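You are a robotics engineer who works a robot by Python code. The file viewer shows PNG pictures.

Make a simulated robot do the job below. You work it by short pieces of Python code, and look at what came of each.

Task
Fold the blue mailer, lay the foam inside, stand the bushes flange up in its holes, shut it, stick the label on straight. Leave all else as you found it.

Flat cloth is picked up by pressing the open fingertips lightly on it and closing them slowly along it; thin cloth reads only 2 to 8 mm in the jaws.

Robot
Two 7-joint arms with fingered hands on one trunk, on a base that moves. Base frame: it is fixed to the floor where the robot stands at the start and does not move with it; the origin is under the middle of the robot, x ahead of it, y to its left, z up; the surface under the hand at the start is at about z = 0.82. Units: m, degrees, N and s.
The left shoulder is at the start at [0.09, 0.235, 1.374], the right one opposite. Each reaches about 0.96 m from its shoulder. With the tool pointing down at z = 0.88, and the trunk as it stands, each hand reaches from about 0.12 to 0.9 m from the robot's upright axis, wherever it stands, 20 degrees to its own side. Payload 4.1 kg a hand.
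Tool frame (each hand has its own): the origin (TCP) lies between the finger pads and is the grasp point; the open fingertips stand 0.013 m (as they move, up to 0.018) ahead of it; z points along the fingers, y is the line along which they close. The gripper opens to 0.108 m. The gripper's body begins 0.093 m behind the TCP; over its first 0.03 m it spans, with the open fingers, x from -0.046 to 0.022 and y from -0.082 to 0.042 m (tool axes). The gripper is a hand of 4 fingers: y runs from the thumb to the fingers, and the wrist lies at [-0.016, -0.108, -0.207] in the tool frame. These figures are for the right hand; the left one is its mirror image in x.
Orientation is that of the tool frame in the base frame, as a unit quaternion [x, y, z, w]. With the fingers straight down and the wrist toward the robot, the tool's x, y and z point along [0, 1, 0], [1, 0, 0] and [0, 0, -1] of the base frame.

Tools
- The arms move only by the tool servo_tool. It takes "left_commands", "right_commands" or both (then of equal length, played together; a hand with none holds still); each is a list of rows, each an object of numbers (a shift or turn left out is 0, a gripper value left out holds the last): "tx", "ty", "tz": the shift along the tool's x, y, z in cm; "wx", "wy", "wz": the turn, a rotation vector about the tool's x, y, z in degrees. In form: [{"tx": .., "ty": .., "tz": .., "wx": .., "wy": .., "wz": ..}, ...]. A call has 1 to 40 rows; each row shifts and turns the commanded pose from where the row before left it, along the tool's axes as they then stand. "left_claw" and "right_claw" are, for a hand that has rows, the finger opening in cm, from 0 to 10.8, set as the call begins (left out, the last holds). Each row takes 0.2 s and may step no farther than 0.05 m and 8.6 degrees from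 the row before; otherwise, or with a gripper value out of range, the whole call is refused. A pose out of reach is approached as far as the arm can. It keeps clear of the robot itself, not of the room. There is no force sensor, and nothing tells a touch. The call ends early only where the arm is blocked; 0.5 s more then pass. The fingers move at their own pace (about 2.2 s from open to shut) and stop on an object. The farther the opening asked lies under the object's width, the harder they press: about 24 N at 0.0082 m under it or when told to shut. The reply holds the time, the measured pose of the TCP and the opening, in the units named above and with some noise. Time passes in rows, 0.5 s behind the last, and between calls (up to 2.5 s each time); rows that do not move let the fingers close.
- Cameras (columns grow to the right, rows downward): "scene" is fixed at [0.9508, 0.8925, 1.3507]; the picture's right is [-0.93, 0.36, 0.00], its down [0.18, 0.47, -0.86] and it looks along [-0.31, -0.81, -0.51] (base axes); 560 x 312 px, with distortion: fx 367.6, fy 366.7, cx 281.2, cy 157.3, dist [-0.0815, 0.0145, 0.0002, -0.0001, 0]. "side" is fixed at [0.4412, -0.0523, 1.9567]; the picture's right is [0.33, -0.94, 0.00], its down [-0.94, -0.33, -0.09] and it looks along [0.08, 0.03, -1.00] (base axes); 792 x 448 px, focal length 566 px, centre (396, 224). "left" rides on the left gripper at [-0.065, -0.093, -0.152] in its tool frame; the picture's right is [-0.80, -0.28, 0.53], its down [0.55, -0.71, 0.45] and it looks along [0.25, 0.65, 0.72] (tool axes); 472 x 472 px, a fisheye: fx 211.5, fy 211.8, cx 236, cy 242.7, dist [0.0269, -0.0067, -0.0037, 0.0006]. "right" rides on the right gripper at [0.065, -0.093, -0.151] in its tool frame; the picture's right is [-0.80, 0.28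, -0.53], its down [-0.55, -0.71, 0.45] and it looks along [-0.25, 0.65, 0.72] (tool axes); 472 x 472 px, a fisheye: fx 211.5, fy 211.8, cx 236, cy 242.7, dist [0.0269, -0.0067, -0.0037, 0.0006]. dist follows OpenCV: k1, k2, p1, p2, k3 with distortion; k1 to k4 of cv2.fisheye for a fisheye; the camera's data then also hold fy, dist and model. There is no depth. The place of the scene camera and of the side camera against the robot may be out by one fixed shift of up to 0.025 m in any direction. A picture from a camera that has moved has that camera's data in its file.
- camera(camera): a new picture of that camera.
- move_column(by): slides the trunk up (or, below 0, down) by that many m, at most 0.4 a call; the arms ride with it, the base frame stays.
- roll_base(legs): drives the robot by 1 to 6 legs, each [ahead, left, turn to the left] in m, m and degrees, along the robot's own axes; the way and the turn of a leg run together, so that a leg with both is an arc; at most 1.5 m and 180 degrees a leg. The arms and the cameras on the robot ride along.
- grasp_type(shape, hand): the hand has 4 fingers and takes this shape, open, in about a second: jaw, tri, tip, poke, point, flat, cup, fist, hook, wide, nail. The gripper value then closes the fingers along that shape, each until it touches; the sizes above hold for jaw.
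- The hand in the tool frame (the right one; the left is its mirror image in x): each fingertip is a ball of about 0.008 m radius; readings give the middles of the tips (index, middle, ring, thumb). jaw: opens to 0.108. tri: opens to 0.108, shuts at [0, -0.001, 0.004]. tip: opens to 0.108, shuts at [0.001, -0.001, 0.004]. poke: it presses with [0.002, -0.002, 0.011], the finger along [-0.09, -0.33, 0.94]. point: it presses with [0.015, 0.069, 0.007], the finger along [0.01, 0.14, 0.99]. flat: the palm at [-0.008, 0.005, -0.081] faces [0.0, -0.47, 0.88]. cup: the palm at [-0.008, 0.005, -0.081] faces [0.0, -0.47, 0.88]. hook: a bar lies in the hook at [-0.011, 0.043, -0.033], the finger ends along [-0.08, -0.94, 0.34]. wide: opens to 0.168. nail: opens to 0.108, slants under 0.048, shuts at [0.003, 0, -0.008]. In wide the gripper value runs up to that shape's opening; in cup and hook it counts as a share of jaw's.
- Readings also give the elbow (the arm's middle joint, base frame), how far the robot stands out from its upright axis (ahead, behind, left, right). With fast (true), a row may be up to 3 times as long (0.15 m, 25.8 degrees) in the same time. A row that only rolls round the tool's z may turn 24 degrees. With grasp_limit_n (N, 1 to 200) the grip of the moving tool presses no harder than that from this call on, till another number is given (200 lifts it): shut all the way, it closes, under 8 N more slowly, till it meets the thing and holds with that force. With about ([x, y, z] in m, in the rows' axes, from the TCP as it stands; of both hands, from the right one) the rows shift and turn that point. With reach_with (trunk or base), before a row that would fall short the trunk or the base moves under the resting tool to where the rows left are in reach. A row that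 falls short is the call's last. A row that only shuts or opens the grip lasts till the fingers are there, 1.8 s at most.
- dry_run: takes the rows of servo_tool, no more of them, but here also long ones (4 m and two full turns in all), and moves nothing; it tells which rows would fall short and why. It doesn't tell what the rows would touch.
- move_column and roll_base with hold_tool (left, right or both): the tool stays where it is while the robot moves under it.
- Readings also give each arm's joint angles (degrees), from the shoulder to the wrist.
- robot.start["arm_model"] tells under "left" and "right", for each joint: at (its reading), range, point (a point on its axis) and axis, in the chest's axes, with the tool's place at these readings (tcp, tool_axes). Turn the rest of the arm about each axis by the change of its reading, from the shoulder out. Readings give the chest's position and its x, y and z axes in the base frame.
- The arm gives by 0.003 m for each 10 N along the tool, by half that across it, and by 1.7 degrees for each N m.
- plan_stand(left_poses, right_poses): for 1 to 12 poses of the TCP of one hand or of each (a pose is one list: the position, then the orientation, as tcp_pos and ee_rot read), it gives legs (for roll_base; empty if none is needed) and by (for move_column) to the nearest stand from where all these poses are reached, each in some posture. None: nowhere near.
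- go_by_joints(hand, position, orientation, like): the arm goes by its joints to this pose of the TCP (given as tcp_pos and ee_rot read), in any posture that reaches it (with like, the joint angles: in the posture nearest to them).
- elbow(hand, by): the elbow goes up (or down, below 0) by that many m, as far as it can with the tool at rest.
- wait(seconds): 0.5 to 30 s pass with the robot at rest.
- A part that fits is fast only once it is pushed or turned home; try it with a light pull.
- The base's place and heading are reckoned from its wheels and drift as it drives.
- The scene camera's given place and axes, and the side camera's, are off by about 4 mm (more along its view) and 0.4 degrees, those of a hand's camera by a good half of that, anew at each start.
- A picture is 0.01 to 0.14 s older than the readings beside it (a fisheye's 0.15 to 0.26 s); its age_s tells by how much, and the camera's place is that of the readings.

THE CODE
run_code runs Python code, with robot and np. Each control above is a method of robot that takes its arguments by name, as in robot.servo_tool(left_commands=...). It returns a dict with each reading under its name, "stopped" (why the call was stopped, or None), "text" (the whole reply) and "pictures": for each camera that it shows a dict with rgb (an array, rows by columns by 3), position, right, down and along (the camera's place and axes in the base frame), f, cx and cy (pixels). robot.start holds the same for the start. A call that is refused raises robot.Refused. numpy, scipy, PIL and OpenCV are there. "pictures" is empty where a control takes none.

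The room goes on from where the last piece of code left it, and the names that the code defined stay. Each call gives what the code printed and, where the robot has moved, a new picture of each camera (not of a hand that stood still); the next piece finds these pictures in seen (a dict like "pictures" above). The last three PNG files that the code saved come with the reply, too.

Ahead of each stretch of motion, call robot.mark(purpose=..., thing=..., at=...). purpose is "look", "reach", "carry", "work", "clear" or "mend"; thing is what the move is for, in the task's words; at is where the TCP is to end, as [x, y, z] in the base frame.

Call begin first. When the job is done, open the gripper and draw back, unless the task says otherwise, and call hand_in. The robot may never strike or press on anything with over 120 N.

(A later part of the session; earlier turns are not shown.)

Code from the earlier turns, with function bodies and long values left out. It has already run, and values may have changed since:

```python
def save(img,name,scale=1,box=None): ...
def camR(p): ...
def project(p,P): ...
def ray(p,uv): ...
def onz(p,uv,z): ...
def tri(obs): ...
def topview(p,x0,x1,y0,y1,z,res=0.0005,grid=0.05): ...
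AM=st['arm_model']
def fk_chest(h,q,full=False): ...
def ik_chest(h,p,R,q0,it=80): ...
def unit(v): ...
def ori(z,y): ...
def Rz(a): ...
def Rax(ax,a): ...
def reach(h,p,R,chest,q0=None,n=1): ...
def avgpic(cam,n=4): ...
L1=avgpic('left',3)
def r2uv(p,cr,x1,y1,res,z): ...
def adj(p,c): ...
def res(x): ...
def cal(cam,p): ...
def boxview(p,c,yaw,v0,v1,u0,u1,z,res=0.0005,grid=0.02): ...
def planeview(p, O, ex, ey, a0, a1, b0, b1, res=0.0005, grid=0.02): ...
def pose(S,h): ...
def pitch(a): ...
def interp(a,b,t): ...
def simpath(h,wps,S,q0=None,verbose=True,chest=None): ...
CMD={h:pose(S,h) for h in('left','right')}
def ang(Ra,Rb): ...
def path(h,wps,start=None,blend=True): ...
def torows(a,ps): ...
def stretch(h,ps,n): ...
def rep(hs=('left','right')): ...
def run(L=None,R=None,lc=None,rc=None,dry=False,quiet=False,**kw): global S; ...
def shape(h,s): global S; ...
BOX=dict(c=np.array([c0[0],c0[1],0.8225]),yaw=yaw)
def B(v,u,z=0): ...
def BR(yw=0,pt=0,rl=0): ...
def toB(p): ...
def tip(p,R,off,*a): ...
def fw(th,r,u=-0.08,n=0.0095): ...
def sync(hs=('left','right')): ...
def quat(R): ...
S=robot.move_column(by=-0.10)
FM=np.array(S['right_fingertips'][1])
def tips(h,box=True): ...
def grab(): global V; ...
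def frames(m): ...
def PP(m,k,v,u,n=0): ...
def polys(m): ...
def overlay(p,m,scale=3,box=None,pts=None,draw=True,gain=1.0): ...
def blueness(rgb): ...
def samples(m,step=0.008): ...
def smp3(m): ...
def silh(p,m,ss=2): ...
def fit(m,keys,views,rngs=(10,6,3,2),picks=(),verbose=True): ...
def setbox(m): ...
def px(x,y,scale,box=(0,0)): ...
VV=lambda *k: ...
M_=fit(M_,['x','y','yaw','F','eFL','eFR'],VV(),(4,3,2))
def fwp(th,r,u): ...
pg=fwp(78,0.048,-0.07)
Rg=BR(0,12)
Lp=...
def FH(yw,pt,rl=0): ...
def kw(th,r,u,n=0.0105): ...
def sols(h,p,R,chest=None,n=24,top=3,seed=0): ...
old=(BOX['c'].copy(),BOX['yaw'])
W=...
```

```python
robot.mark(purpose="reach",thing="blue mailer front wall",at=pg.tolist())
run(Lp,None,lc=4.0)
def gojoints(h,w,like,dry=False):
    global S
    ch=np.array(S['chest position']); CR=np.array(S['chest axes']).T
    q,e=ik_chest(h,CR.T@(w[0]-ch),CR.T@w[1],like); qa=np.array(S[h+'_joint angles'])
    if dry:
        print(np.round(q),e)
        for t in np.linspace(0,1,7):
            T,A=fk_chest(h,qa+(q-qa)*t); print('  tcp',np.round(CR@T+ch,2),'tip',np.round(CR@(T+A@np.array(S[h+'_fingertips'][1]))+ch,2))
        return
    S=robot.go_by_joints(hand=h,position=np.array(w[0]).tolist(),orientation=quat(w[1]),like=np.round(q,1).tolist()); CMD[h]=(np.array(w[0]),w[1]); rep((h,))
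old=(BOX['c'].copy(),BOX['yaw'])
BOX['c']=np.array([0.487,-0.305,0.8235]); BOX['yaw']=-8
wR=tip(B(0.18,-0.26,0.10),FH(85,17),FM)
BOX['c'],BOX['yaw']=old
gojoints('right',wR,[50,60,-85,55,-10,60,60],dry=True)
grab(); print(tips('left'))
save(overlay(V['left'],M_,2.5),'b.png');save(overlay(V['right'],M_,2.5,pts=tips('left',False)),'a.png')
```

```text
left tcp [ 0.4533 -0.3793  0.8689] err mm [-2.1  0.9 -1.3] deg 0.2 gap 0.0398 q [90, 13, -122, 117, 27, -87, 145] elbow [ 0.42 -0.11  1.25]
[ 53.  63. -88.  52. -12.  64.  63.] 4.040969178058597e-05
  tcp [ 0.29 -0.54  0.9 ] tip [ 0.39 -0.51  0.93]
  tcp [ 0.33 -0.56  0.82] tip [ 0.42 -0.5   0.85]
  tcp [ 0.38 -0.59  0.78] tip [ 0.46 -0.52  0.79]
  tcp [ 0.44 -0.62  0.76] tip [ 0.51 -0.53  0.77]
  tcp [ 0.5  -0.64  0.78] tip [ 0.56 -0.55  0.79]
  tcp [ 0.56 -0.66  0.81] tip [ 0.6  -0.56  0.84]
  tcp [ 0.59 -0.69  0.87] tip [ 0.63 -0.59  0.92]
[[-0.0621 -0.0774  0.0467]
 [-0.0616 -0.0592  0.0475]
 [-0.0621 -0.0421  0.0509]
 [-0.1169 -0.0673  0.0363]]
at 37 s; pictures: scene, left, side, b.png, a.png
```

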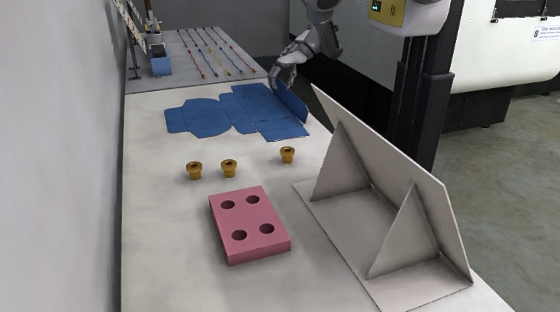

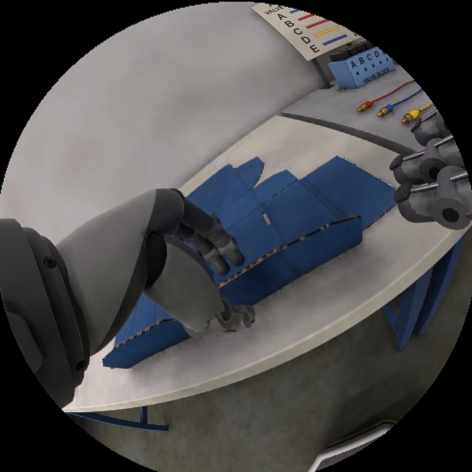

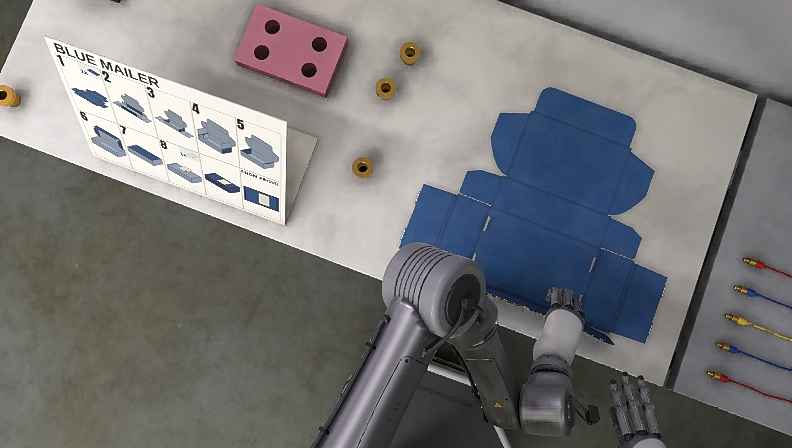

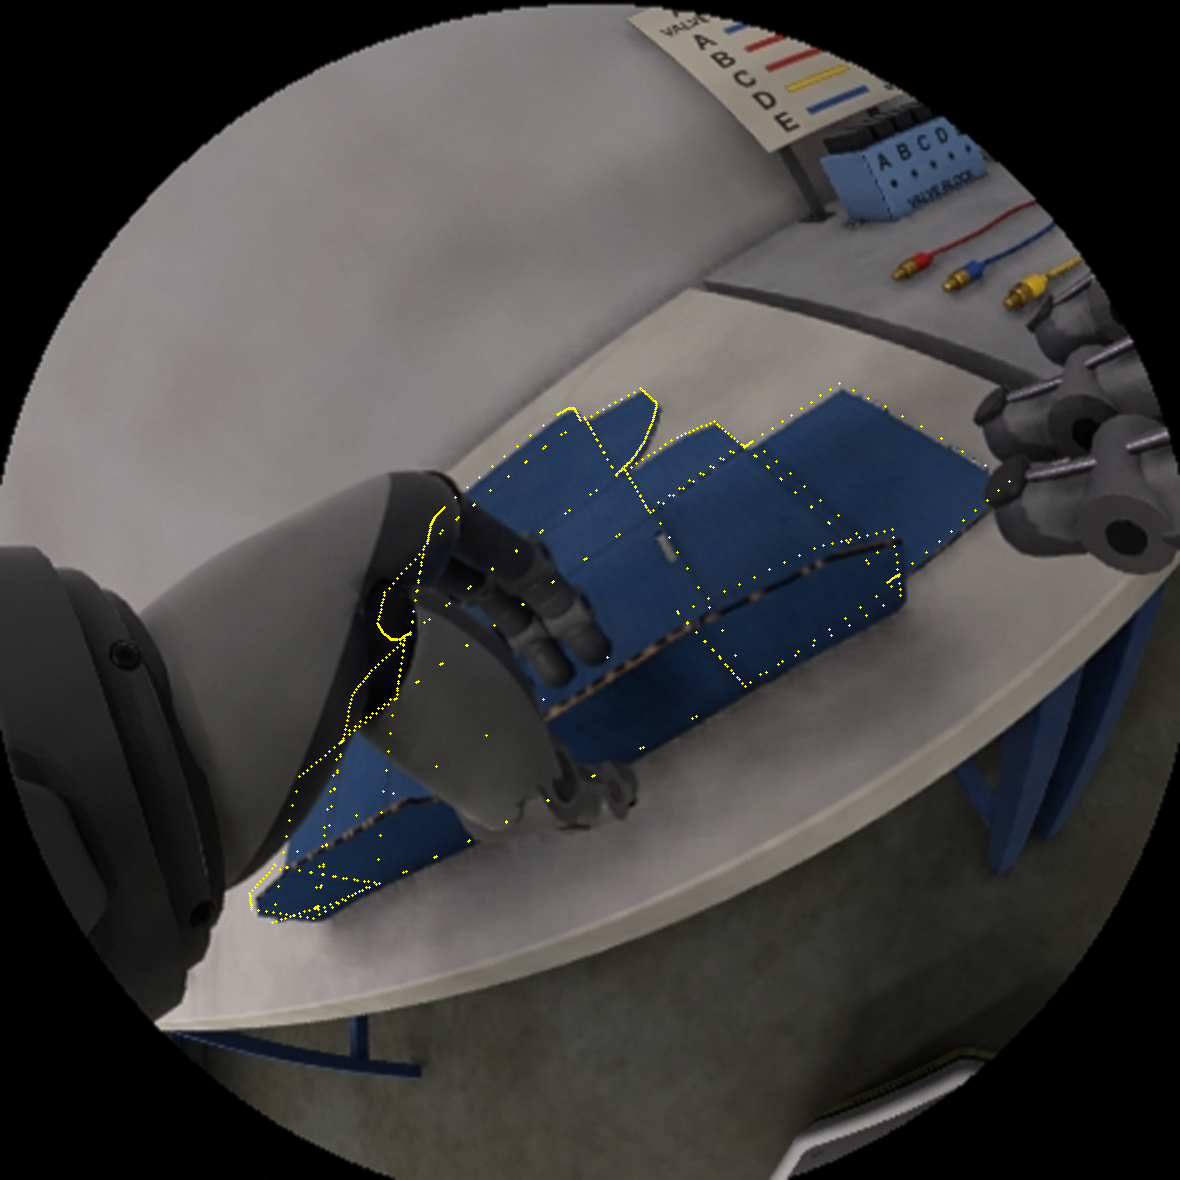

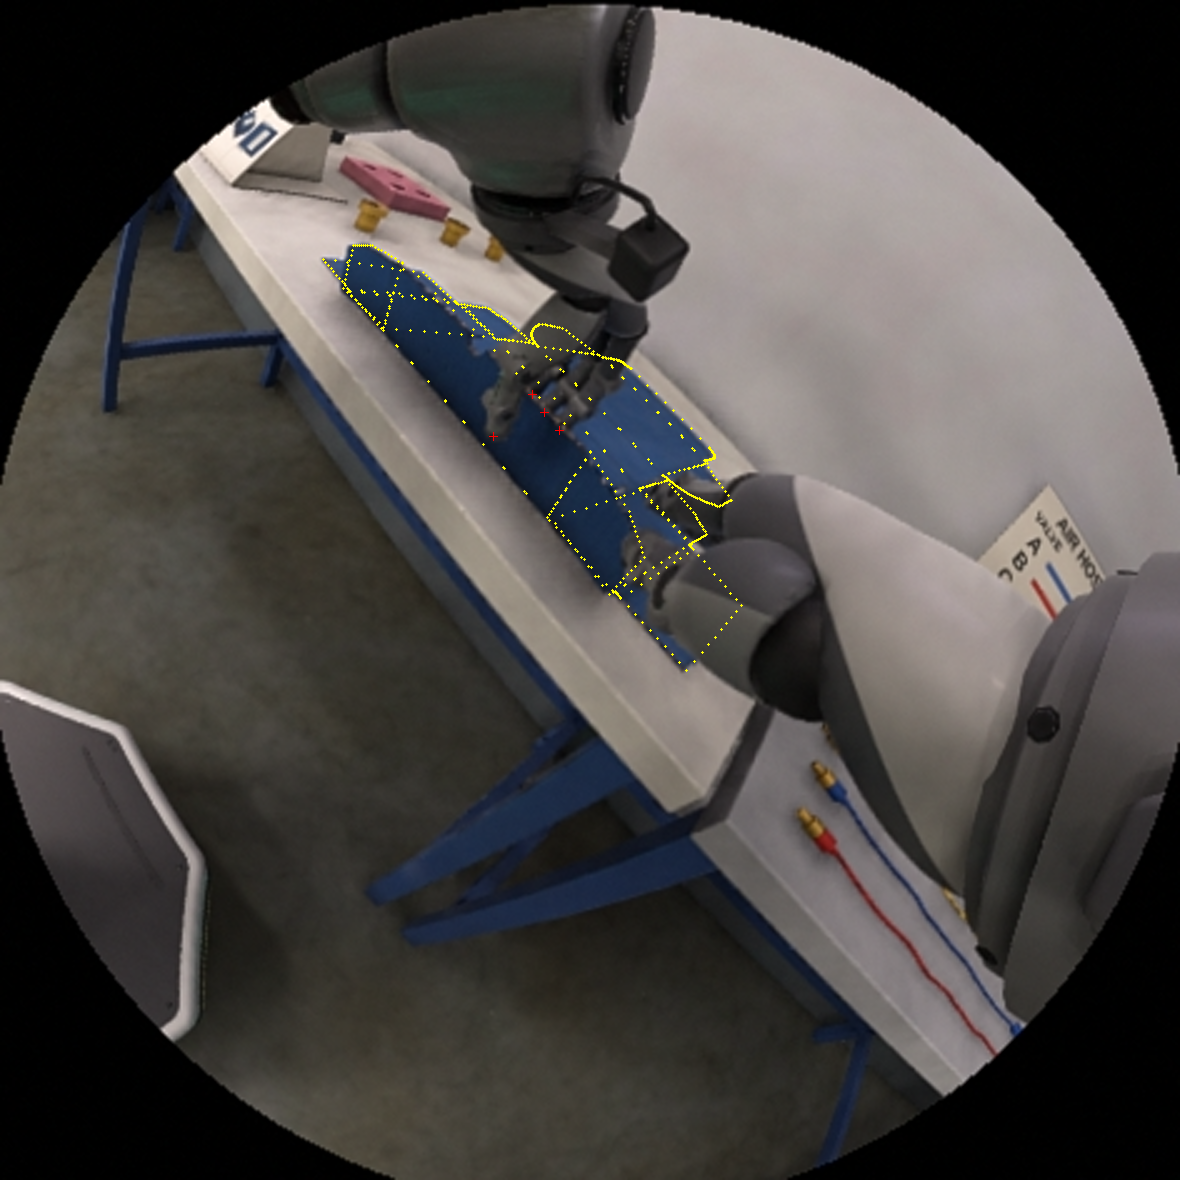

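```python
M_=fit(M_,['x','y','yaw','F','eFL','eFR'],VV(),(4,3,2))
for c in V: fit(M_,['F'],[V[c]],(4,3,2))
Rp=path('right',[tip([0.47,-0.62,0.95],FH(45,12),FM,0.035),wR+(0.035,)])
print(len(Rp)); d=run(None,Rp,dry=True); print({k:v for k,v in d.items() if k not in('text','pictures')})
```

```text
{'x': 0.5442, 'y': -0.3122, 'yaw': -1.8, 'F': 79.6, 'eFL': -7.6, 'eFR': -9.6} n [199, 175, 226, 180] med 0.5
{'F': 71.4} n [179] med 1.5
{'F': 74.8} n [178] med 0.25
{'F': 79.8} n [199] med 0.25
{'F': 80.1} n [226] med 0.48
11
right hand would fall short: row 4, 5, 6, 7, 8, 9, 10, 11 (row 4: joint 7 at its end (1 is at the shoulder); short by 0.02 m and 2.0 degrees; another posture of the arm reaches the last pose; with reach_with the robot looks for a place from which the rows are in reach)
right fingertips at the last pose, as now bent (base frame): [[0.601, -0.595, 0.922], [0.626, -0.59, 0.92], [0.648, -0.603, 0.928], [0.588, -0.642, 0.916]]
{'stopped': None, 'right hand would fall short': 'row 4, 5, 6, 7, 8, 9, 10, 11 (row 4: joint 7 at its end (1 is at the shoulder); short by 0.02 m and 2.0 degrees; another posture of the arm reaches the last pose; with reach_with the robot looks for a place from which the rows are in reach)', 'right fingertips at the last pose, as now bent (base frame)': [[0.601, -0.595, 0.922], [0.626, -0.59, 0.92], [0.648, -0.603, 0.928], [0.588, -0.642, 0.916]]}
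at 37 s; pictures: scene, side
```

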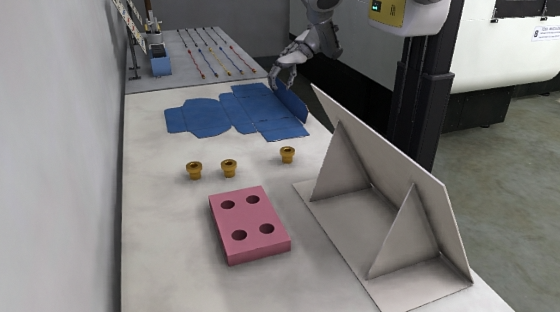

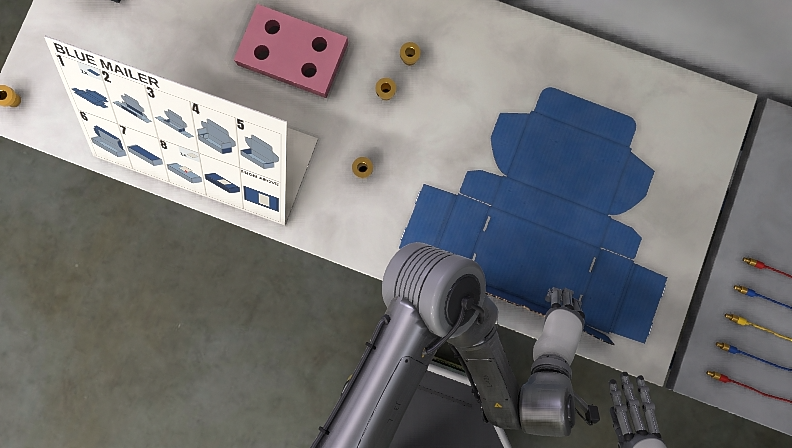

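```python
for pt in (0,-15,-30):
    wps=[tip([0.45,-0.64,0.93],FH(40,pt),FM,0.035),tip([0.56,-0.62,0.92],FH(70,pt),FM,0.035),wR+(0.035,)]
    simpath('right',wps,S)
    Rp=path('right',wps); d=robot.dry_run(right_commands=torows(CMD['right'],Rp)); print(pt,len(Rp),d['text'].split('\n')[0])
```

```text
right [ 0.353 -0.702  0.909] [ 33. 104. -82. 119. -45.   6. 116.] err 0.0093 elbow [ 0.06 -0.91  1.34] wrist [ 0.28 -0.78  1.12]
right [ 0.507 -0.722  0.899] [ 45.  81. -75.  80. -41.  48.  91.] err 0.0000 elbow [ 0.18 -0.89  1.24] wrist [ 0.48 -0.83  1.11]
right [ 0.594 -0.686  0.87 ] [ 46.  60. -70.  48. -27.  68.  69.] err 0.0003 elbow [ 0.26 -0.82  1.15] wrist [ 0.57 -0.85  1.04]
0 13 every row is in reach
right [ 0.352 -0.703  0.94 ] [ 102.  101. -143.  137.   57.  -27.   26.] err 0.0136 elbow [ 0.1  -0.89  1.39] wrist [ 0.32 -0.75  1.17]
right [ 0.506 -0.724  0.93 ] [  94.   79. -122.  103.  123.  -35.  -51.] err 0.0001 elbow [ 0.25 -0.84  1.38] wrist [ 0.5  -0.78  1.16]
right [ 0.594 -0.686  0.87 ] [  61.   64.  -83.   59.  159.  -61. -101.] err 0.0000 elbow [ 0.29 -0.82  1.22] wrist [ 0.57 -0.85  1.04]
-15 14 every row is in reach
right [ 0.357 -0.699  0.969] [ 112.   92. -143.  136.   77.  -43.   22.] err 0.0268 elbow [ 0.16 -0.87  1.42] wrist [ 0.37 -0.71  1.2 ]
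right [ 0.509 -0.718  0.959] [ 103.   72. -130.  107.  109.  -42.  -31.] err 0.0000 elbow [ 0.28 -0.8   1.41] wrist [ 0.53 -0.71  1.19]
right [ 0.594 -0.686  0.87 ] [  61.   64.  -81.   60.  158.  -61. -100.] err 0.0000 elbow [ 0.29 -0.82  1.22] wrist [ 0.57 -0.85  1.04]
-30 17 right hand would fall short: row 3, 4, 5 (row 3: joint 3, 4 at its end (1 is at the shoulder); short by 0.031 m and 7.0 degrees; another posture of the arm reaches the last pose; with reach_with the robot looks for a place from which the rows are in reach)
at 37 s; pictures: scene, side
```

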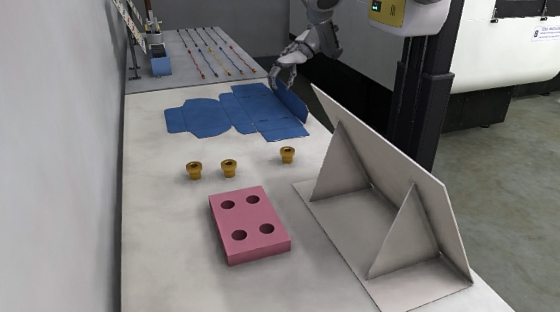

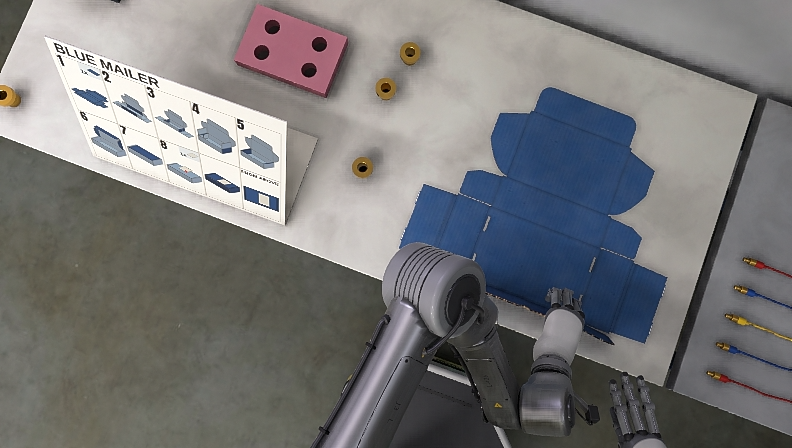

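```python
robot.mark(purpose="reach",thing="blue mailer back wall",at=wR[0].tolist())
wps=[tip([0.45,-0.64,0.93],FH(40,0),FM,0.035),tip([0.56,-0.62,0.92],FH(70,0),FM,0.035),wR+(0.035,)]
Rp=path('right',wps)
run([(CMD['left'][0]+[0.001,0,0],CMD['left'][1])],Rp,lc=0)
grab(); print(tips('left'),S['left_fingertips'],S['right_fingertips'])
M_=fit(M_,['x','y','yaw','F'],VV('side','scene','right'),(4,3,2))
save(overlay(V['left'],M_,2.5),'b.png');save(overlay(V['right'],M_,2.5,pts=tips('left',False)),'a.png')
```

```text
left tcp [ 0.4562 -0.3806  0.8692] err mm [-0.2 -0.4 -1. ] deg 0.4 gap 0.0001 q [90, 13, -122, 117, 27, -87, 145] elbow [ 0.42 -0.11  1.26]
right tcp [ 0.5936 -0.6856  0.8713] err mm [-0.7  0.3  1.3] deg 0.5 gap 0.0001 q [46, 61, -72, 51, -25, 67, 69] elbow [ 0.25 -0.83  1.15]
[[-0.0838 -0.0796  0.0425]
 [-0.0829 -0.0609  0.0417]
 [-0.084  -0.0427  0.0449]
 [-0.0966 -0.0718  0.0408]] [[-0.0092, 0.0021, 0.0037], [0.0095, 0.0028, 0.0047], [0.0277, 0.0023, 0.0014], [-0.0015, -0.0108, 0.0028]] [[0.0116, 0.102, -0.023], [-0.0119, 0.1105, -0.016], [-0.0358, 0.106, -0.0263], [0.0142, 0.0526, -0.0304]]
{'x': 0.5457, 'y': -0.3133, 'yaw': -1.3, 'F': 77.9} n [200, 218, 138] med 0.48
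at 40 s; pictures: scene, right, left, side, b.png, a.png
```

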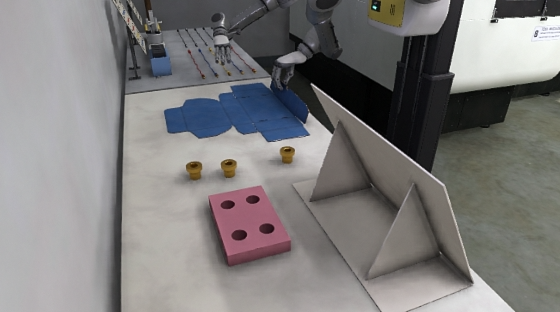

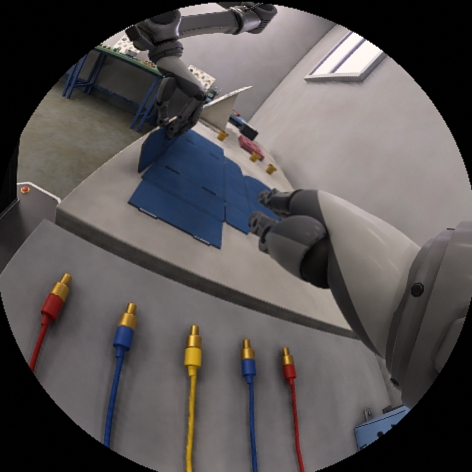

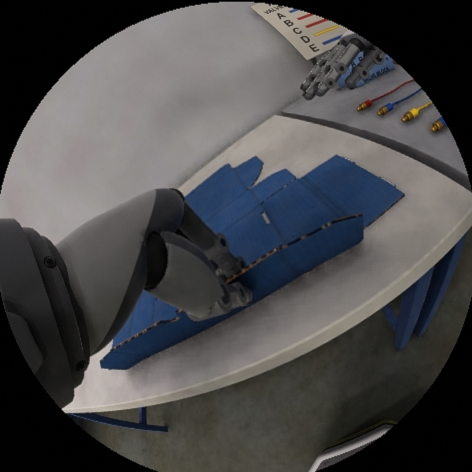

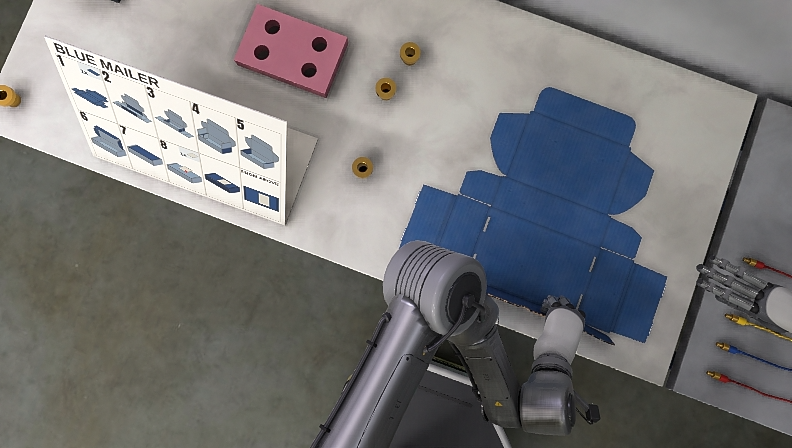

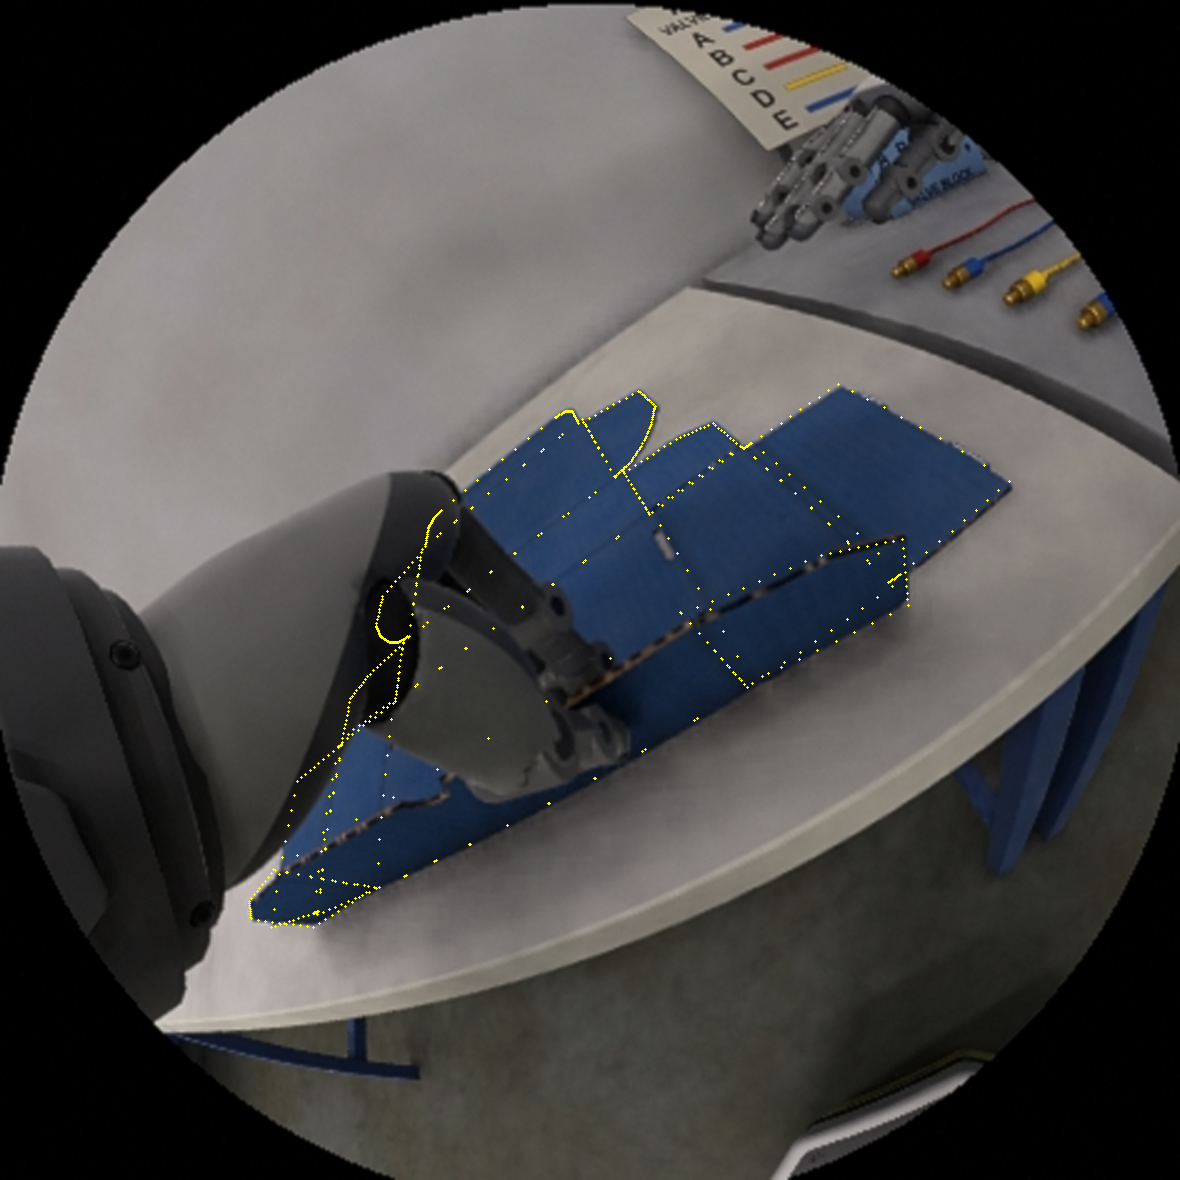

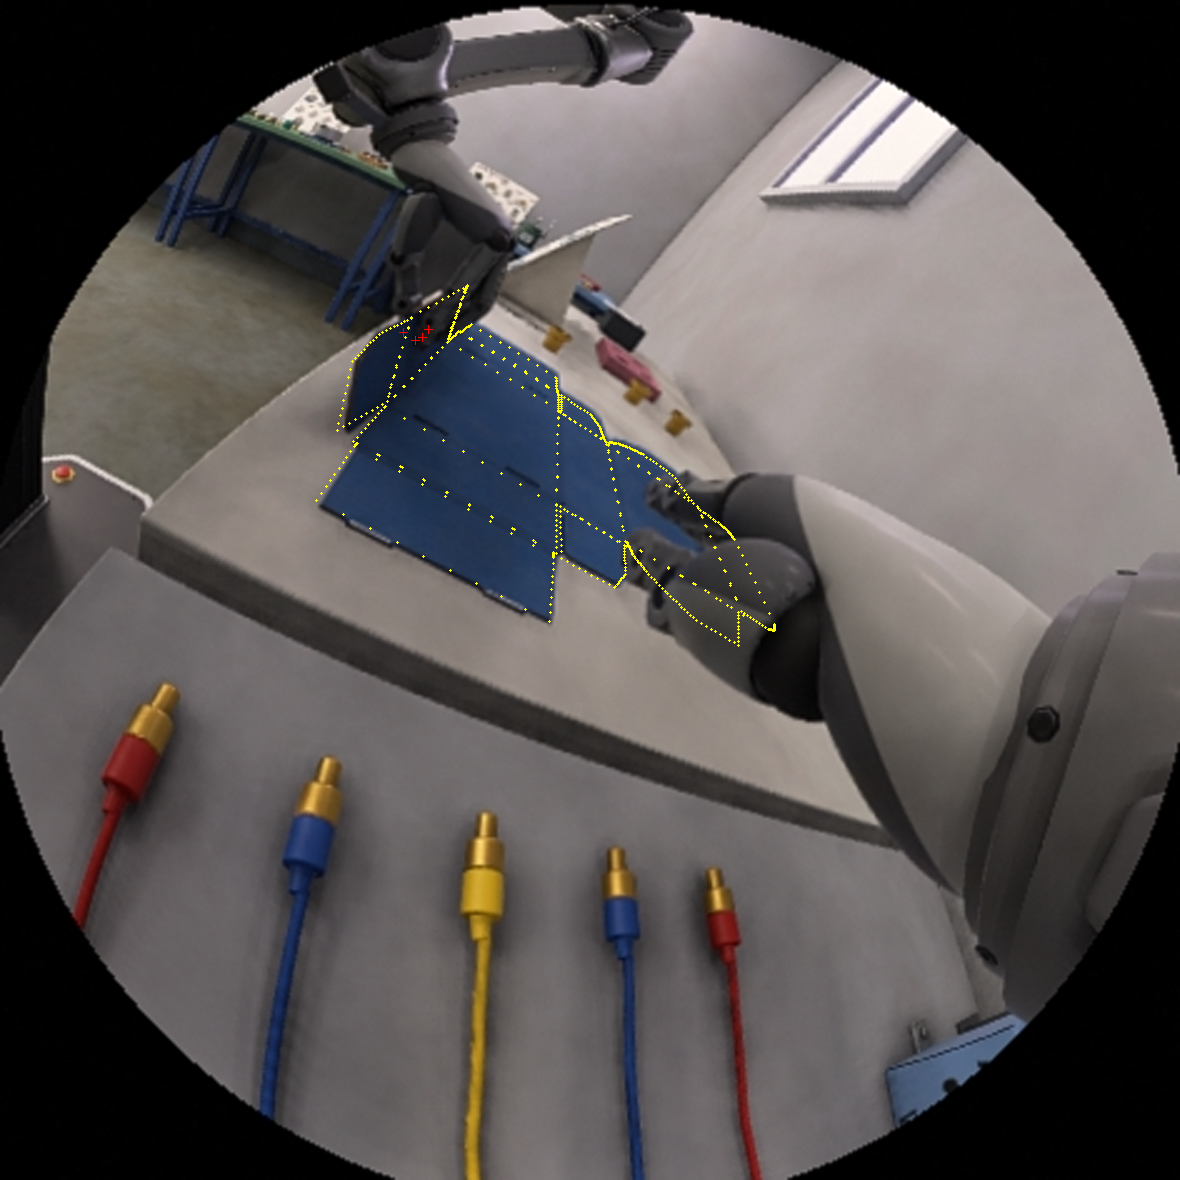

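```python
setbox(M_)
gp,gR=toB(CMD['left'][0]),Rz(-BOX['yaw'])@CMD['left'][1]
def held(c,yw,phi,gp,gR,upiv=0.19,dz=0):
    Rt=Rax([1,0,0],-phi); pv=np.array([0,upiv,0.])
    return np.array([c[0],c[1],0.8235+dz])+Rz(yw)@(pv+Rt@(gp-pv)),Rz(yw)@Rt@gR
cN=np.array([0.487,-0.305]); yN=-8
Lp=path('left',[held(BOX['c'],BOX['yaw'],2,gp,gR)+(0.006,2),held(cN,yN,7,gp,gR)+(0.012,2.5),held(cN,yN,14,gp,gR)+(0.01,2.5)])
print(len(Lp)); d=robot.dry_run(left_commands=torows(CMD['left'],Lp)); print(d['text'])
if 'every row' in d['text']:
    robot.mark(purpose="work",thing="blue mailer",at=Lp[-1][0].tolist())
    run(Lp,None); grab()
    Rt=Rz(yN)@Rax([1,0,0],-14); o=np.array([cN[0],cN[1],0.8228])+Rz(yN)@np.array([0,.19,0])-Rt@np.array([0,.19,0])
    M_.update(x=o[0],y=o[1],z=o[2],yaw=yN,rx=-14,oL=7,oR=-4)
    M_=fit(M_,['x','y','z','yaw','rx','ry','K','lid','oL','oR'],VV(),(14,10,6,3,2))
    save(overlay(V['left'],M_,2.5),'b.png');save(overlay(V['right'],M_,2.5),'a.png')
    for k,vu in(('lid',(.185,-.11)),('dR',(.185,-.155)),('dR',(.214,-.17)),('eKR',(.127,-.19)),('iR',(.071,-.2645))): print(k,np.round(PP(M_,k,*vu),3))
```

```text
11
every row is in reach
left fingertips at the last pose, as now bent (base frame): [[0.394, -0.353, 0.929], [0.398, -0.334, 0.925], [0.4, -0.316, 0.923], [0.383, -0.343, 0.926]]
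left tcp [ 0.3924 -0.3424  0.9306] err mm [-0.7 -0.2 -0.9] deg 0.4 gap 0.0001 q [82, 29, -118, 137, 6, -91, 143] elbow [0.41 0.01 1.23]
{'x': 0.4813, 'y': -0.2906, 'z': 0.8651, 'yaw': -4.7, 'rx': -10.6, 'ry': 3.3, 'K': 2.1, 'lid': -1.6, 'oL': 4.3, 'oR': 1.0} n [218, 194, 203, 242] med 0.27
lid [ 0.656 -0.415  0.878]
dR [ 0.653 -0.459  0.886]
dR [ 0.68  -0.476  0.887]
eKR [ 0.592 -0.488  0.895]
iR [ 0.531 -0.556  0.912]
at 43 s; pictures: scene, left, side, b.png, a.png
```

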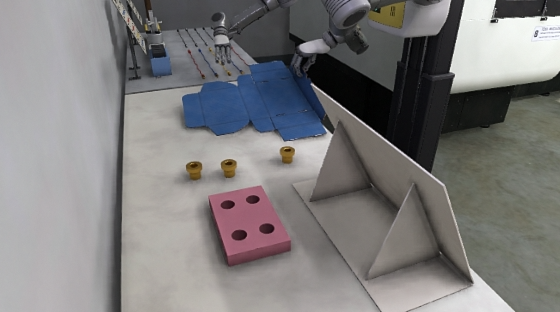

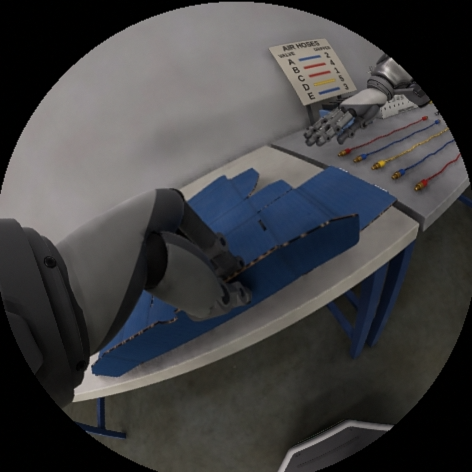

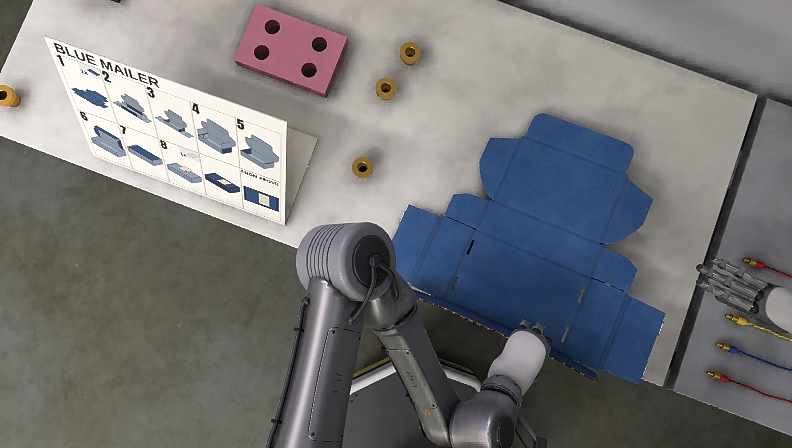

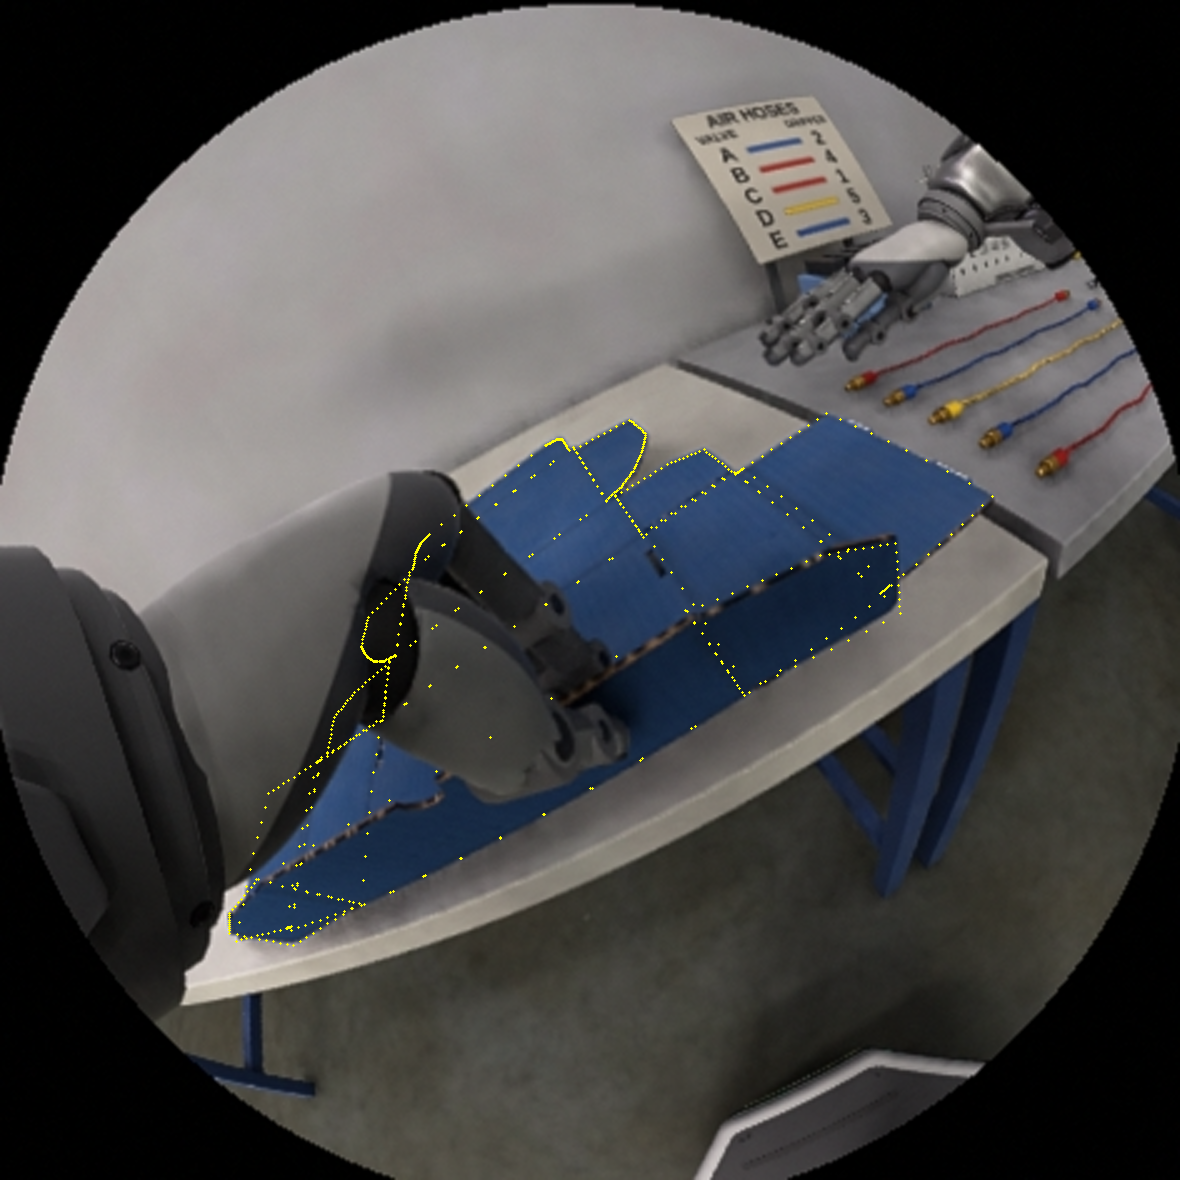

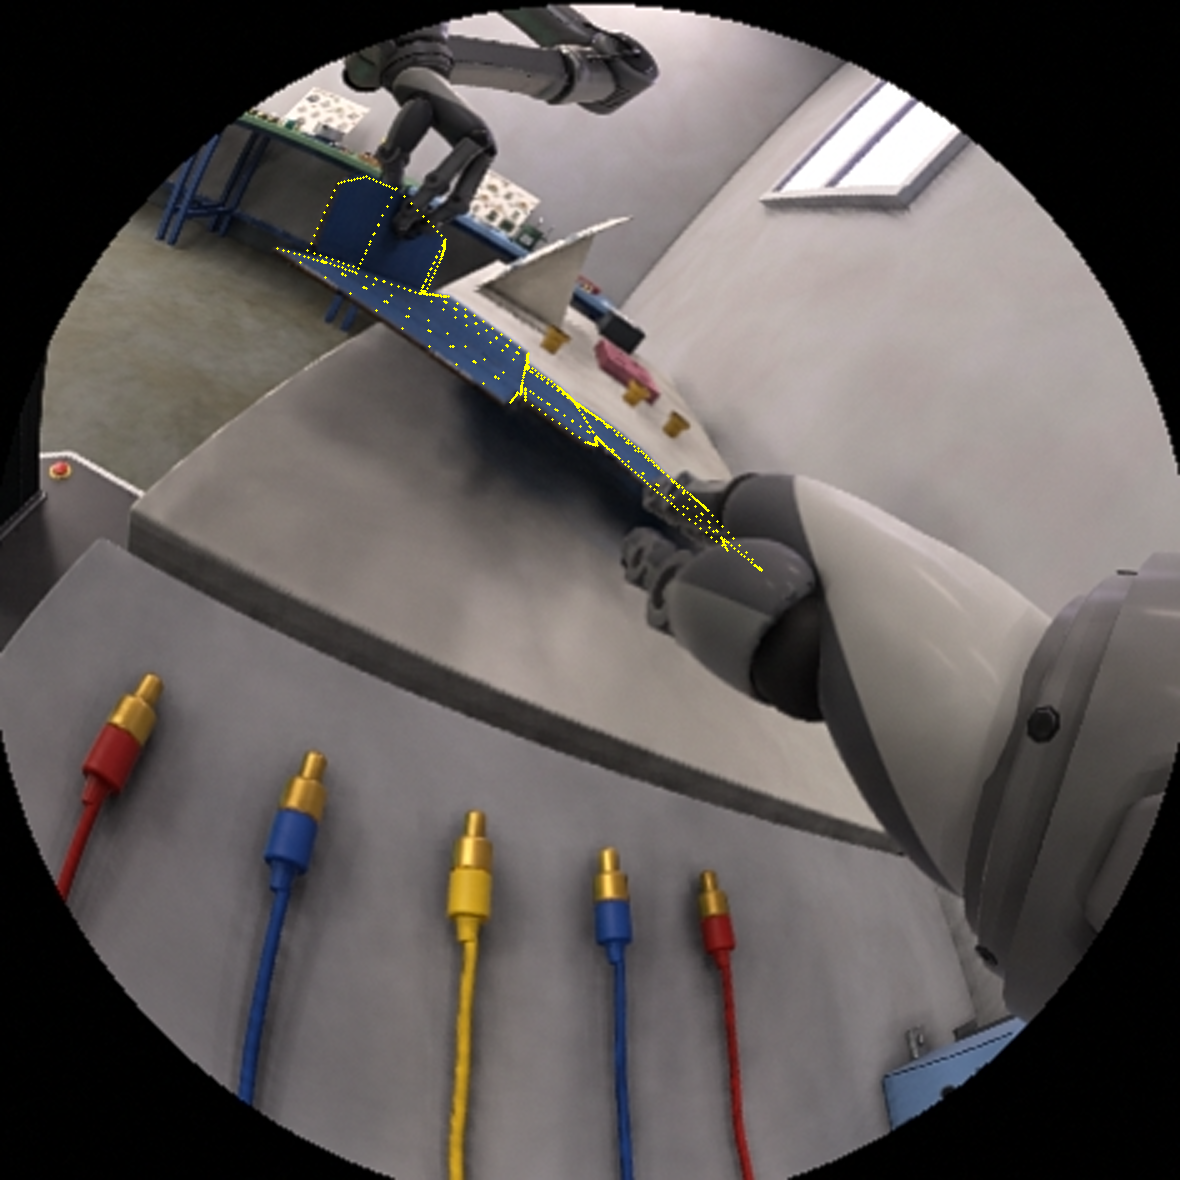

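```python
BOX['c']=np.array([0.482,-0.298,0.8235]); BOX['yaw']=-5.5
FM=np.array([-0.0118,0.112,-0.018])
Rp=path('right',[tip(B(0.183,-0.20,0.03),FH(90,17),FM,0.025),tip(B(0.183,-0.15,0.021),FH(91,17),FM,0.02),tip(B(0.183,-0.08,0.021),FH(92,17),FM,0.015)])
n0=len(Rp)
Lp=[CMD['left']]*n0+path('left',[held(cN,yN,7,gp,gR)+(0.008,2),held(cN,yN,0,gp,gR)+(0.006,2)])
r2=path('right',[tip(B(0.18,-0.08,0.033),FH(92,25,-10),FM,0.002,2)],start=Rp[-1]); Rp+=r2
print(n0,len(Lp),len(Rp)); d=run(Lp,Rp,dry=True)
if 'every row' in d['text']:
    robot.mark(purpose="reach",thing="blue mailer back wall",at=Rp[-1][0].tolist())
    run(Lp,Rp); grab()
    M_.update(x=0.482,y=-0.298,z=0.8228,yaw=-5.5,rx=0,ry=0,oL=0,oR=0,K=22,lid=-3,dR=12)
    M_=fit(M_,['x','y','yaw','K','lid','dR'],VV(),(14,10,6,3,2))
    M_=fit(M_,['x','y','z','yaw','rx','ry','K','lid','dR','eKR'],VV(),(4,3,2))
    save(overlay(V['left'],M_,2.5),'b.png');save(overlay(V['right'],M_,2.5),'a.png')
```

```text
12 22 20
every row is in reach
left fingertips at the last pose, as now bent (base frame): [[0.393, -0.37, 0.865], [0.396, -0.352, 0.866], [0.396, -0.334, 0.87], [0.381, -0.361, 0.864]]
right fingertips at the last pose, as now bent (base frame): [[0.628, -0.406, 0.853], [0.652, -0.395, 0.856], [0.674, -0.404, 0.867], [0.627, -0.453, 0.84]]
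left tcp [ 0.39   -0.3605  0.87  ] err mm [-0.4  0.5 -0.2] deg 0.4 gap 0.0001 q [80, 17, -119, 127, 15, -97, 138] elbow [ 0.41 -0.07  1.19]
right tcp [ 0.6493 -0.4888  0.7938] err mm [-1.7  0.2  1.7] deg 0.4 gap 0.0001 q [49, 35, -72, 32, -25, 67, 52] elbow [ 0.32 -0.69  1.07]
{'x': 0.4807, 'y': -0.2973, 'yaw': -2.6, 'K': 32.1, 'lid': -10.6, 'dR': 17.1} n [122, 162, 125, 33] med 0.58
{'x': 0.4812, 'y': -0.2957, 'z': 0.8351, 'yaw': -3.2, 'rx': -0.9, 'ry': -10.2, 'K': 11.5, 'lid': -4.5, 'dR': 3.9, 'eKR': 6.7} n [179, 177, 156, 34] med 0.56
at 48 s; pictures: scene, right, left, side, b.png, a.png
```

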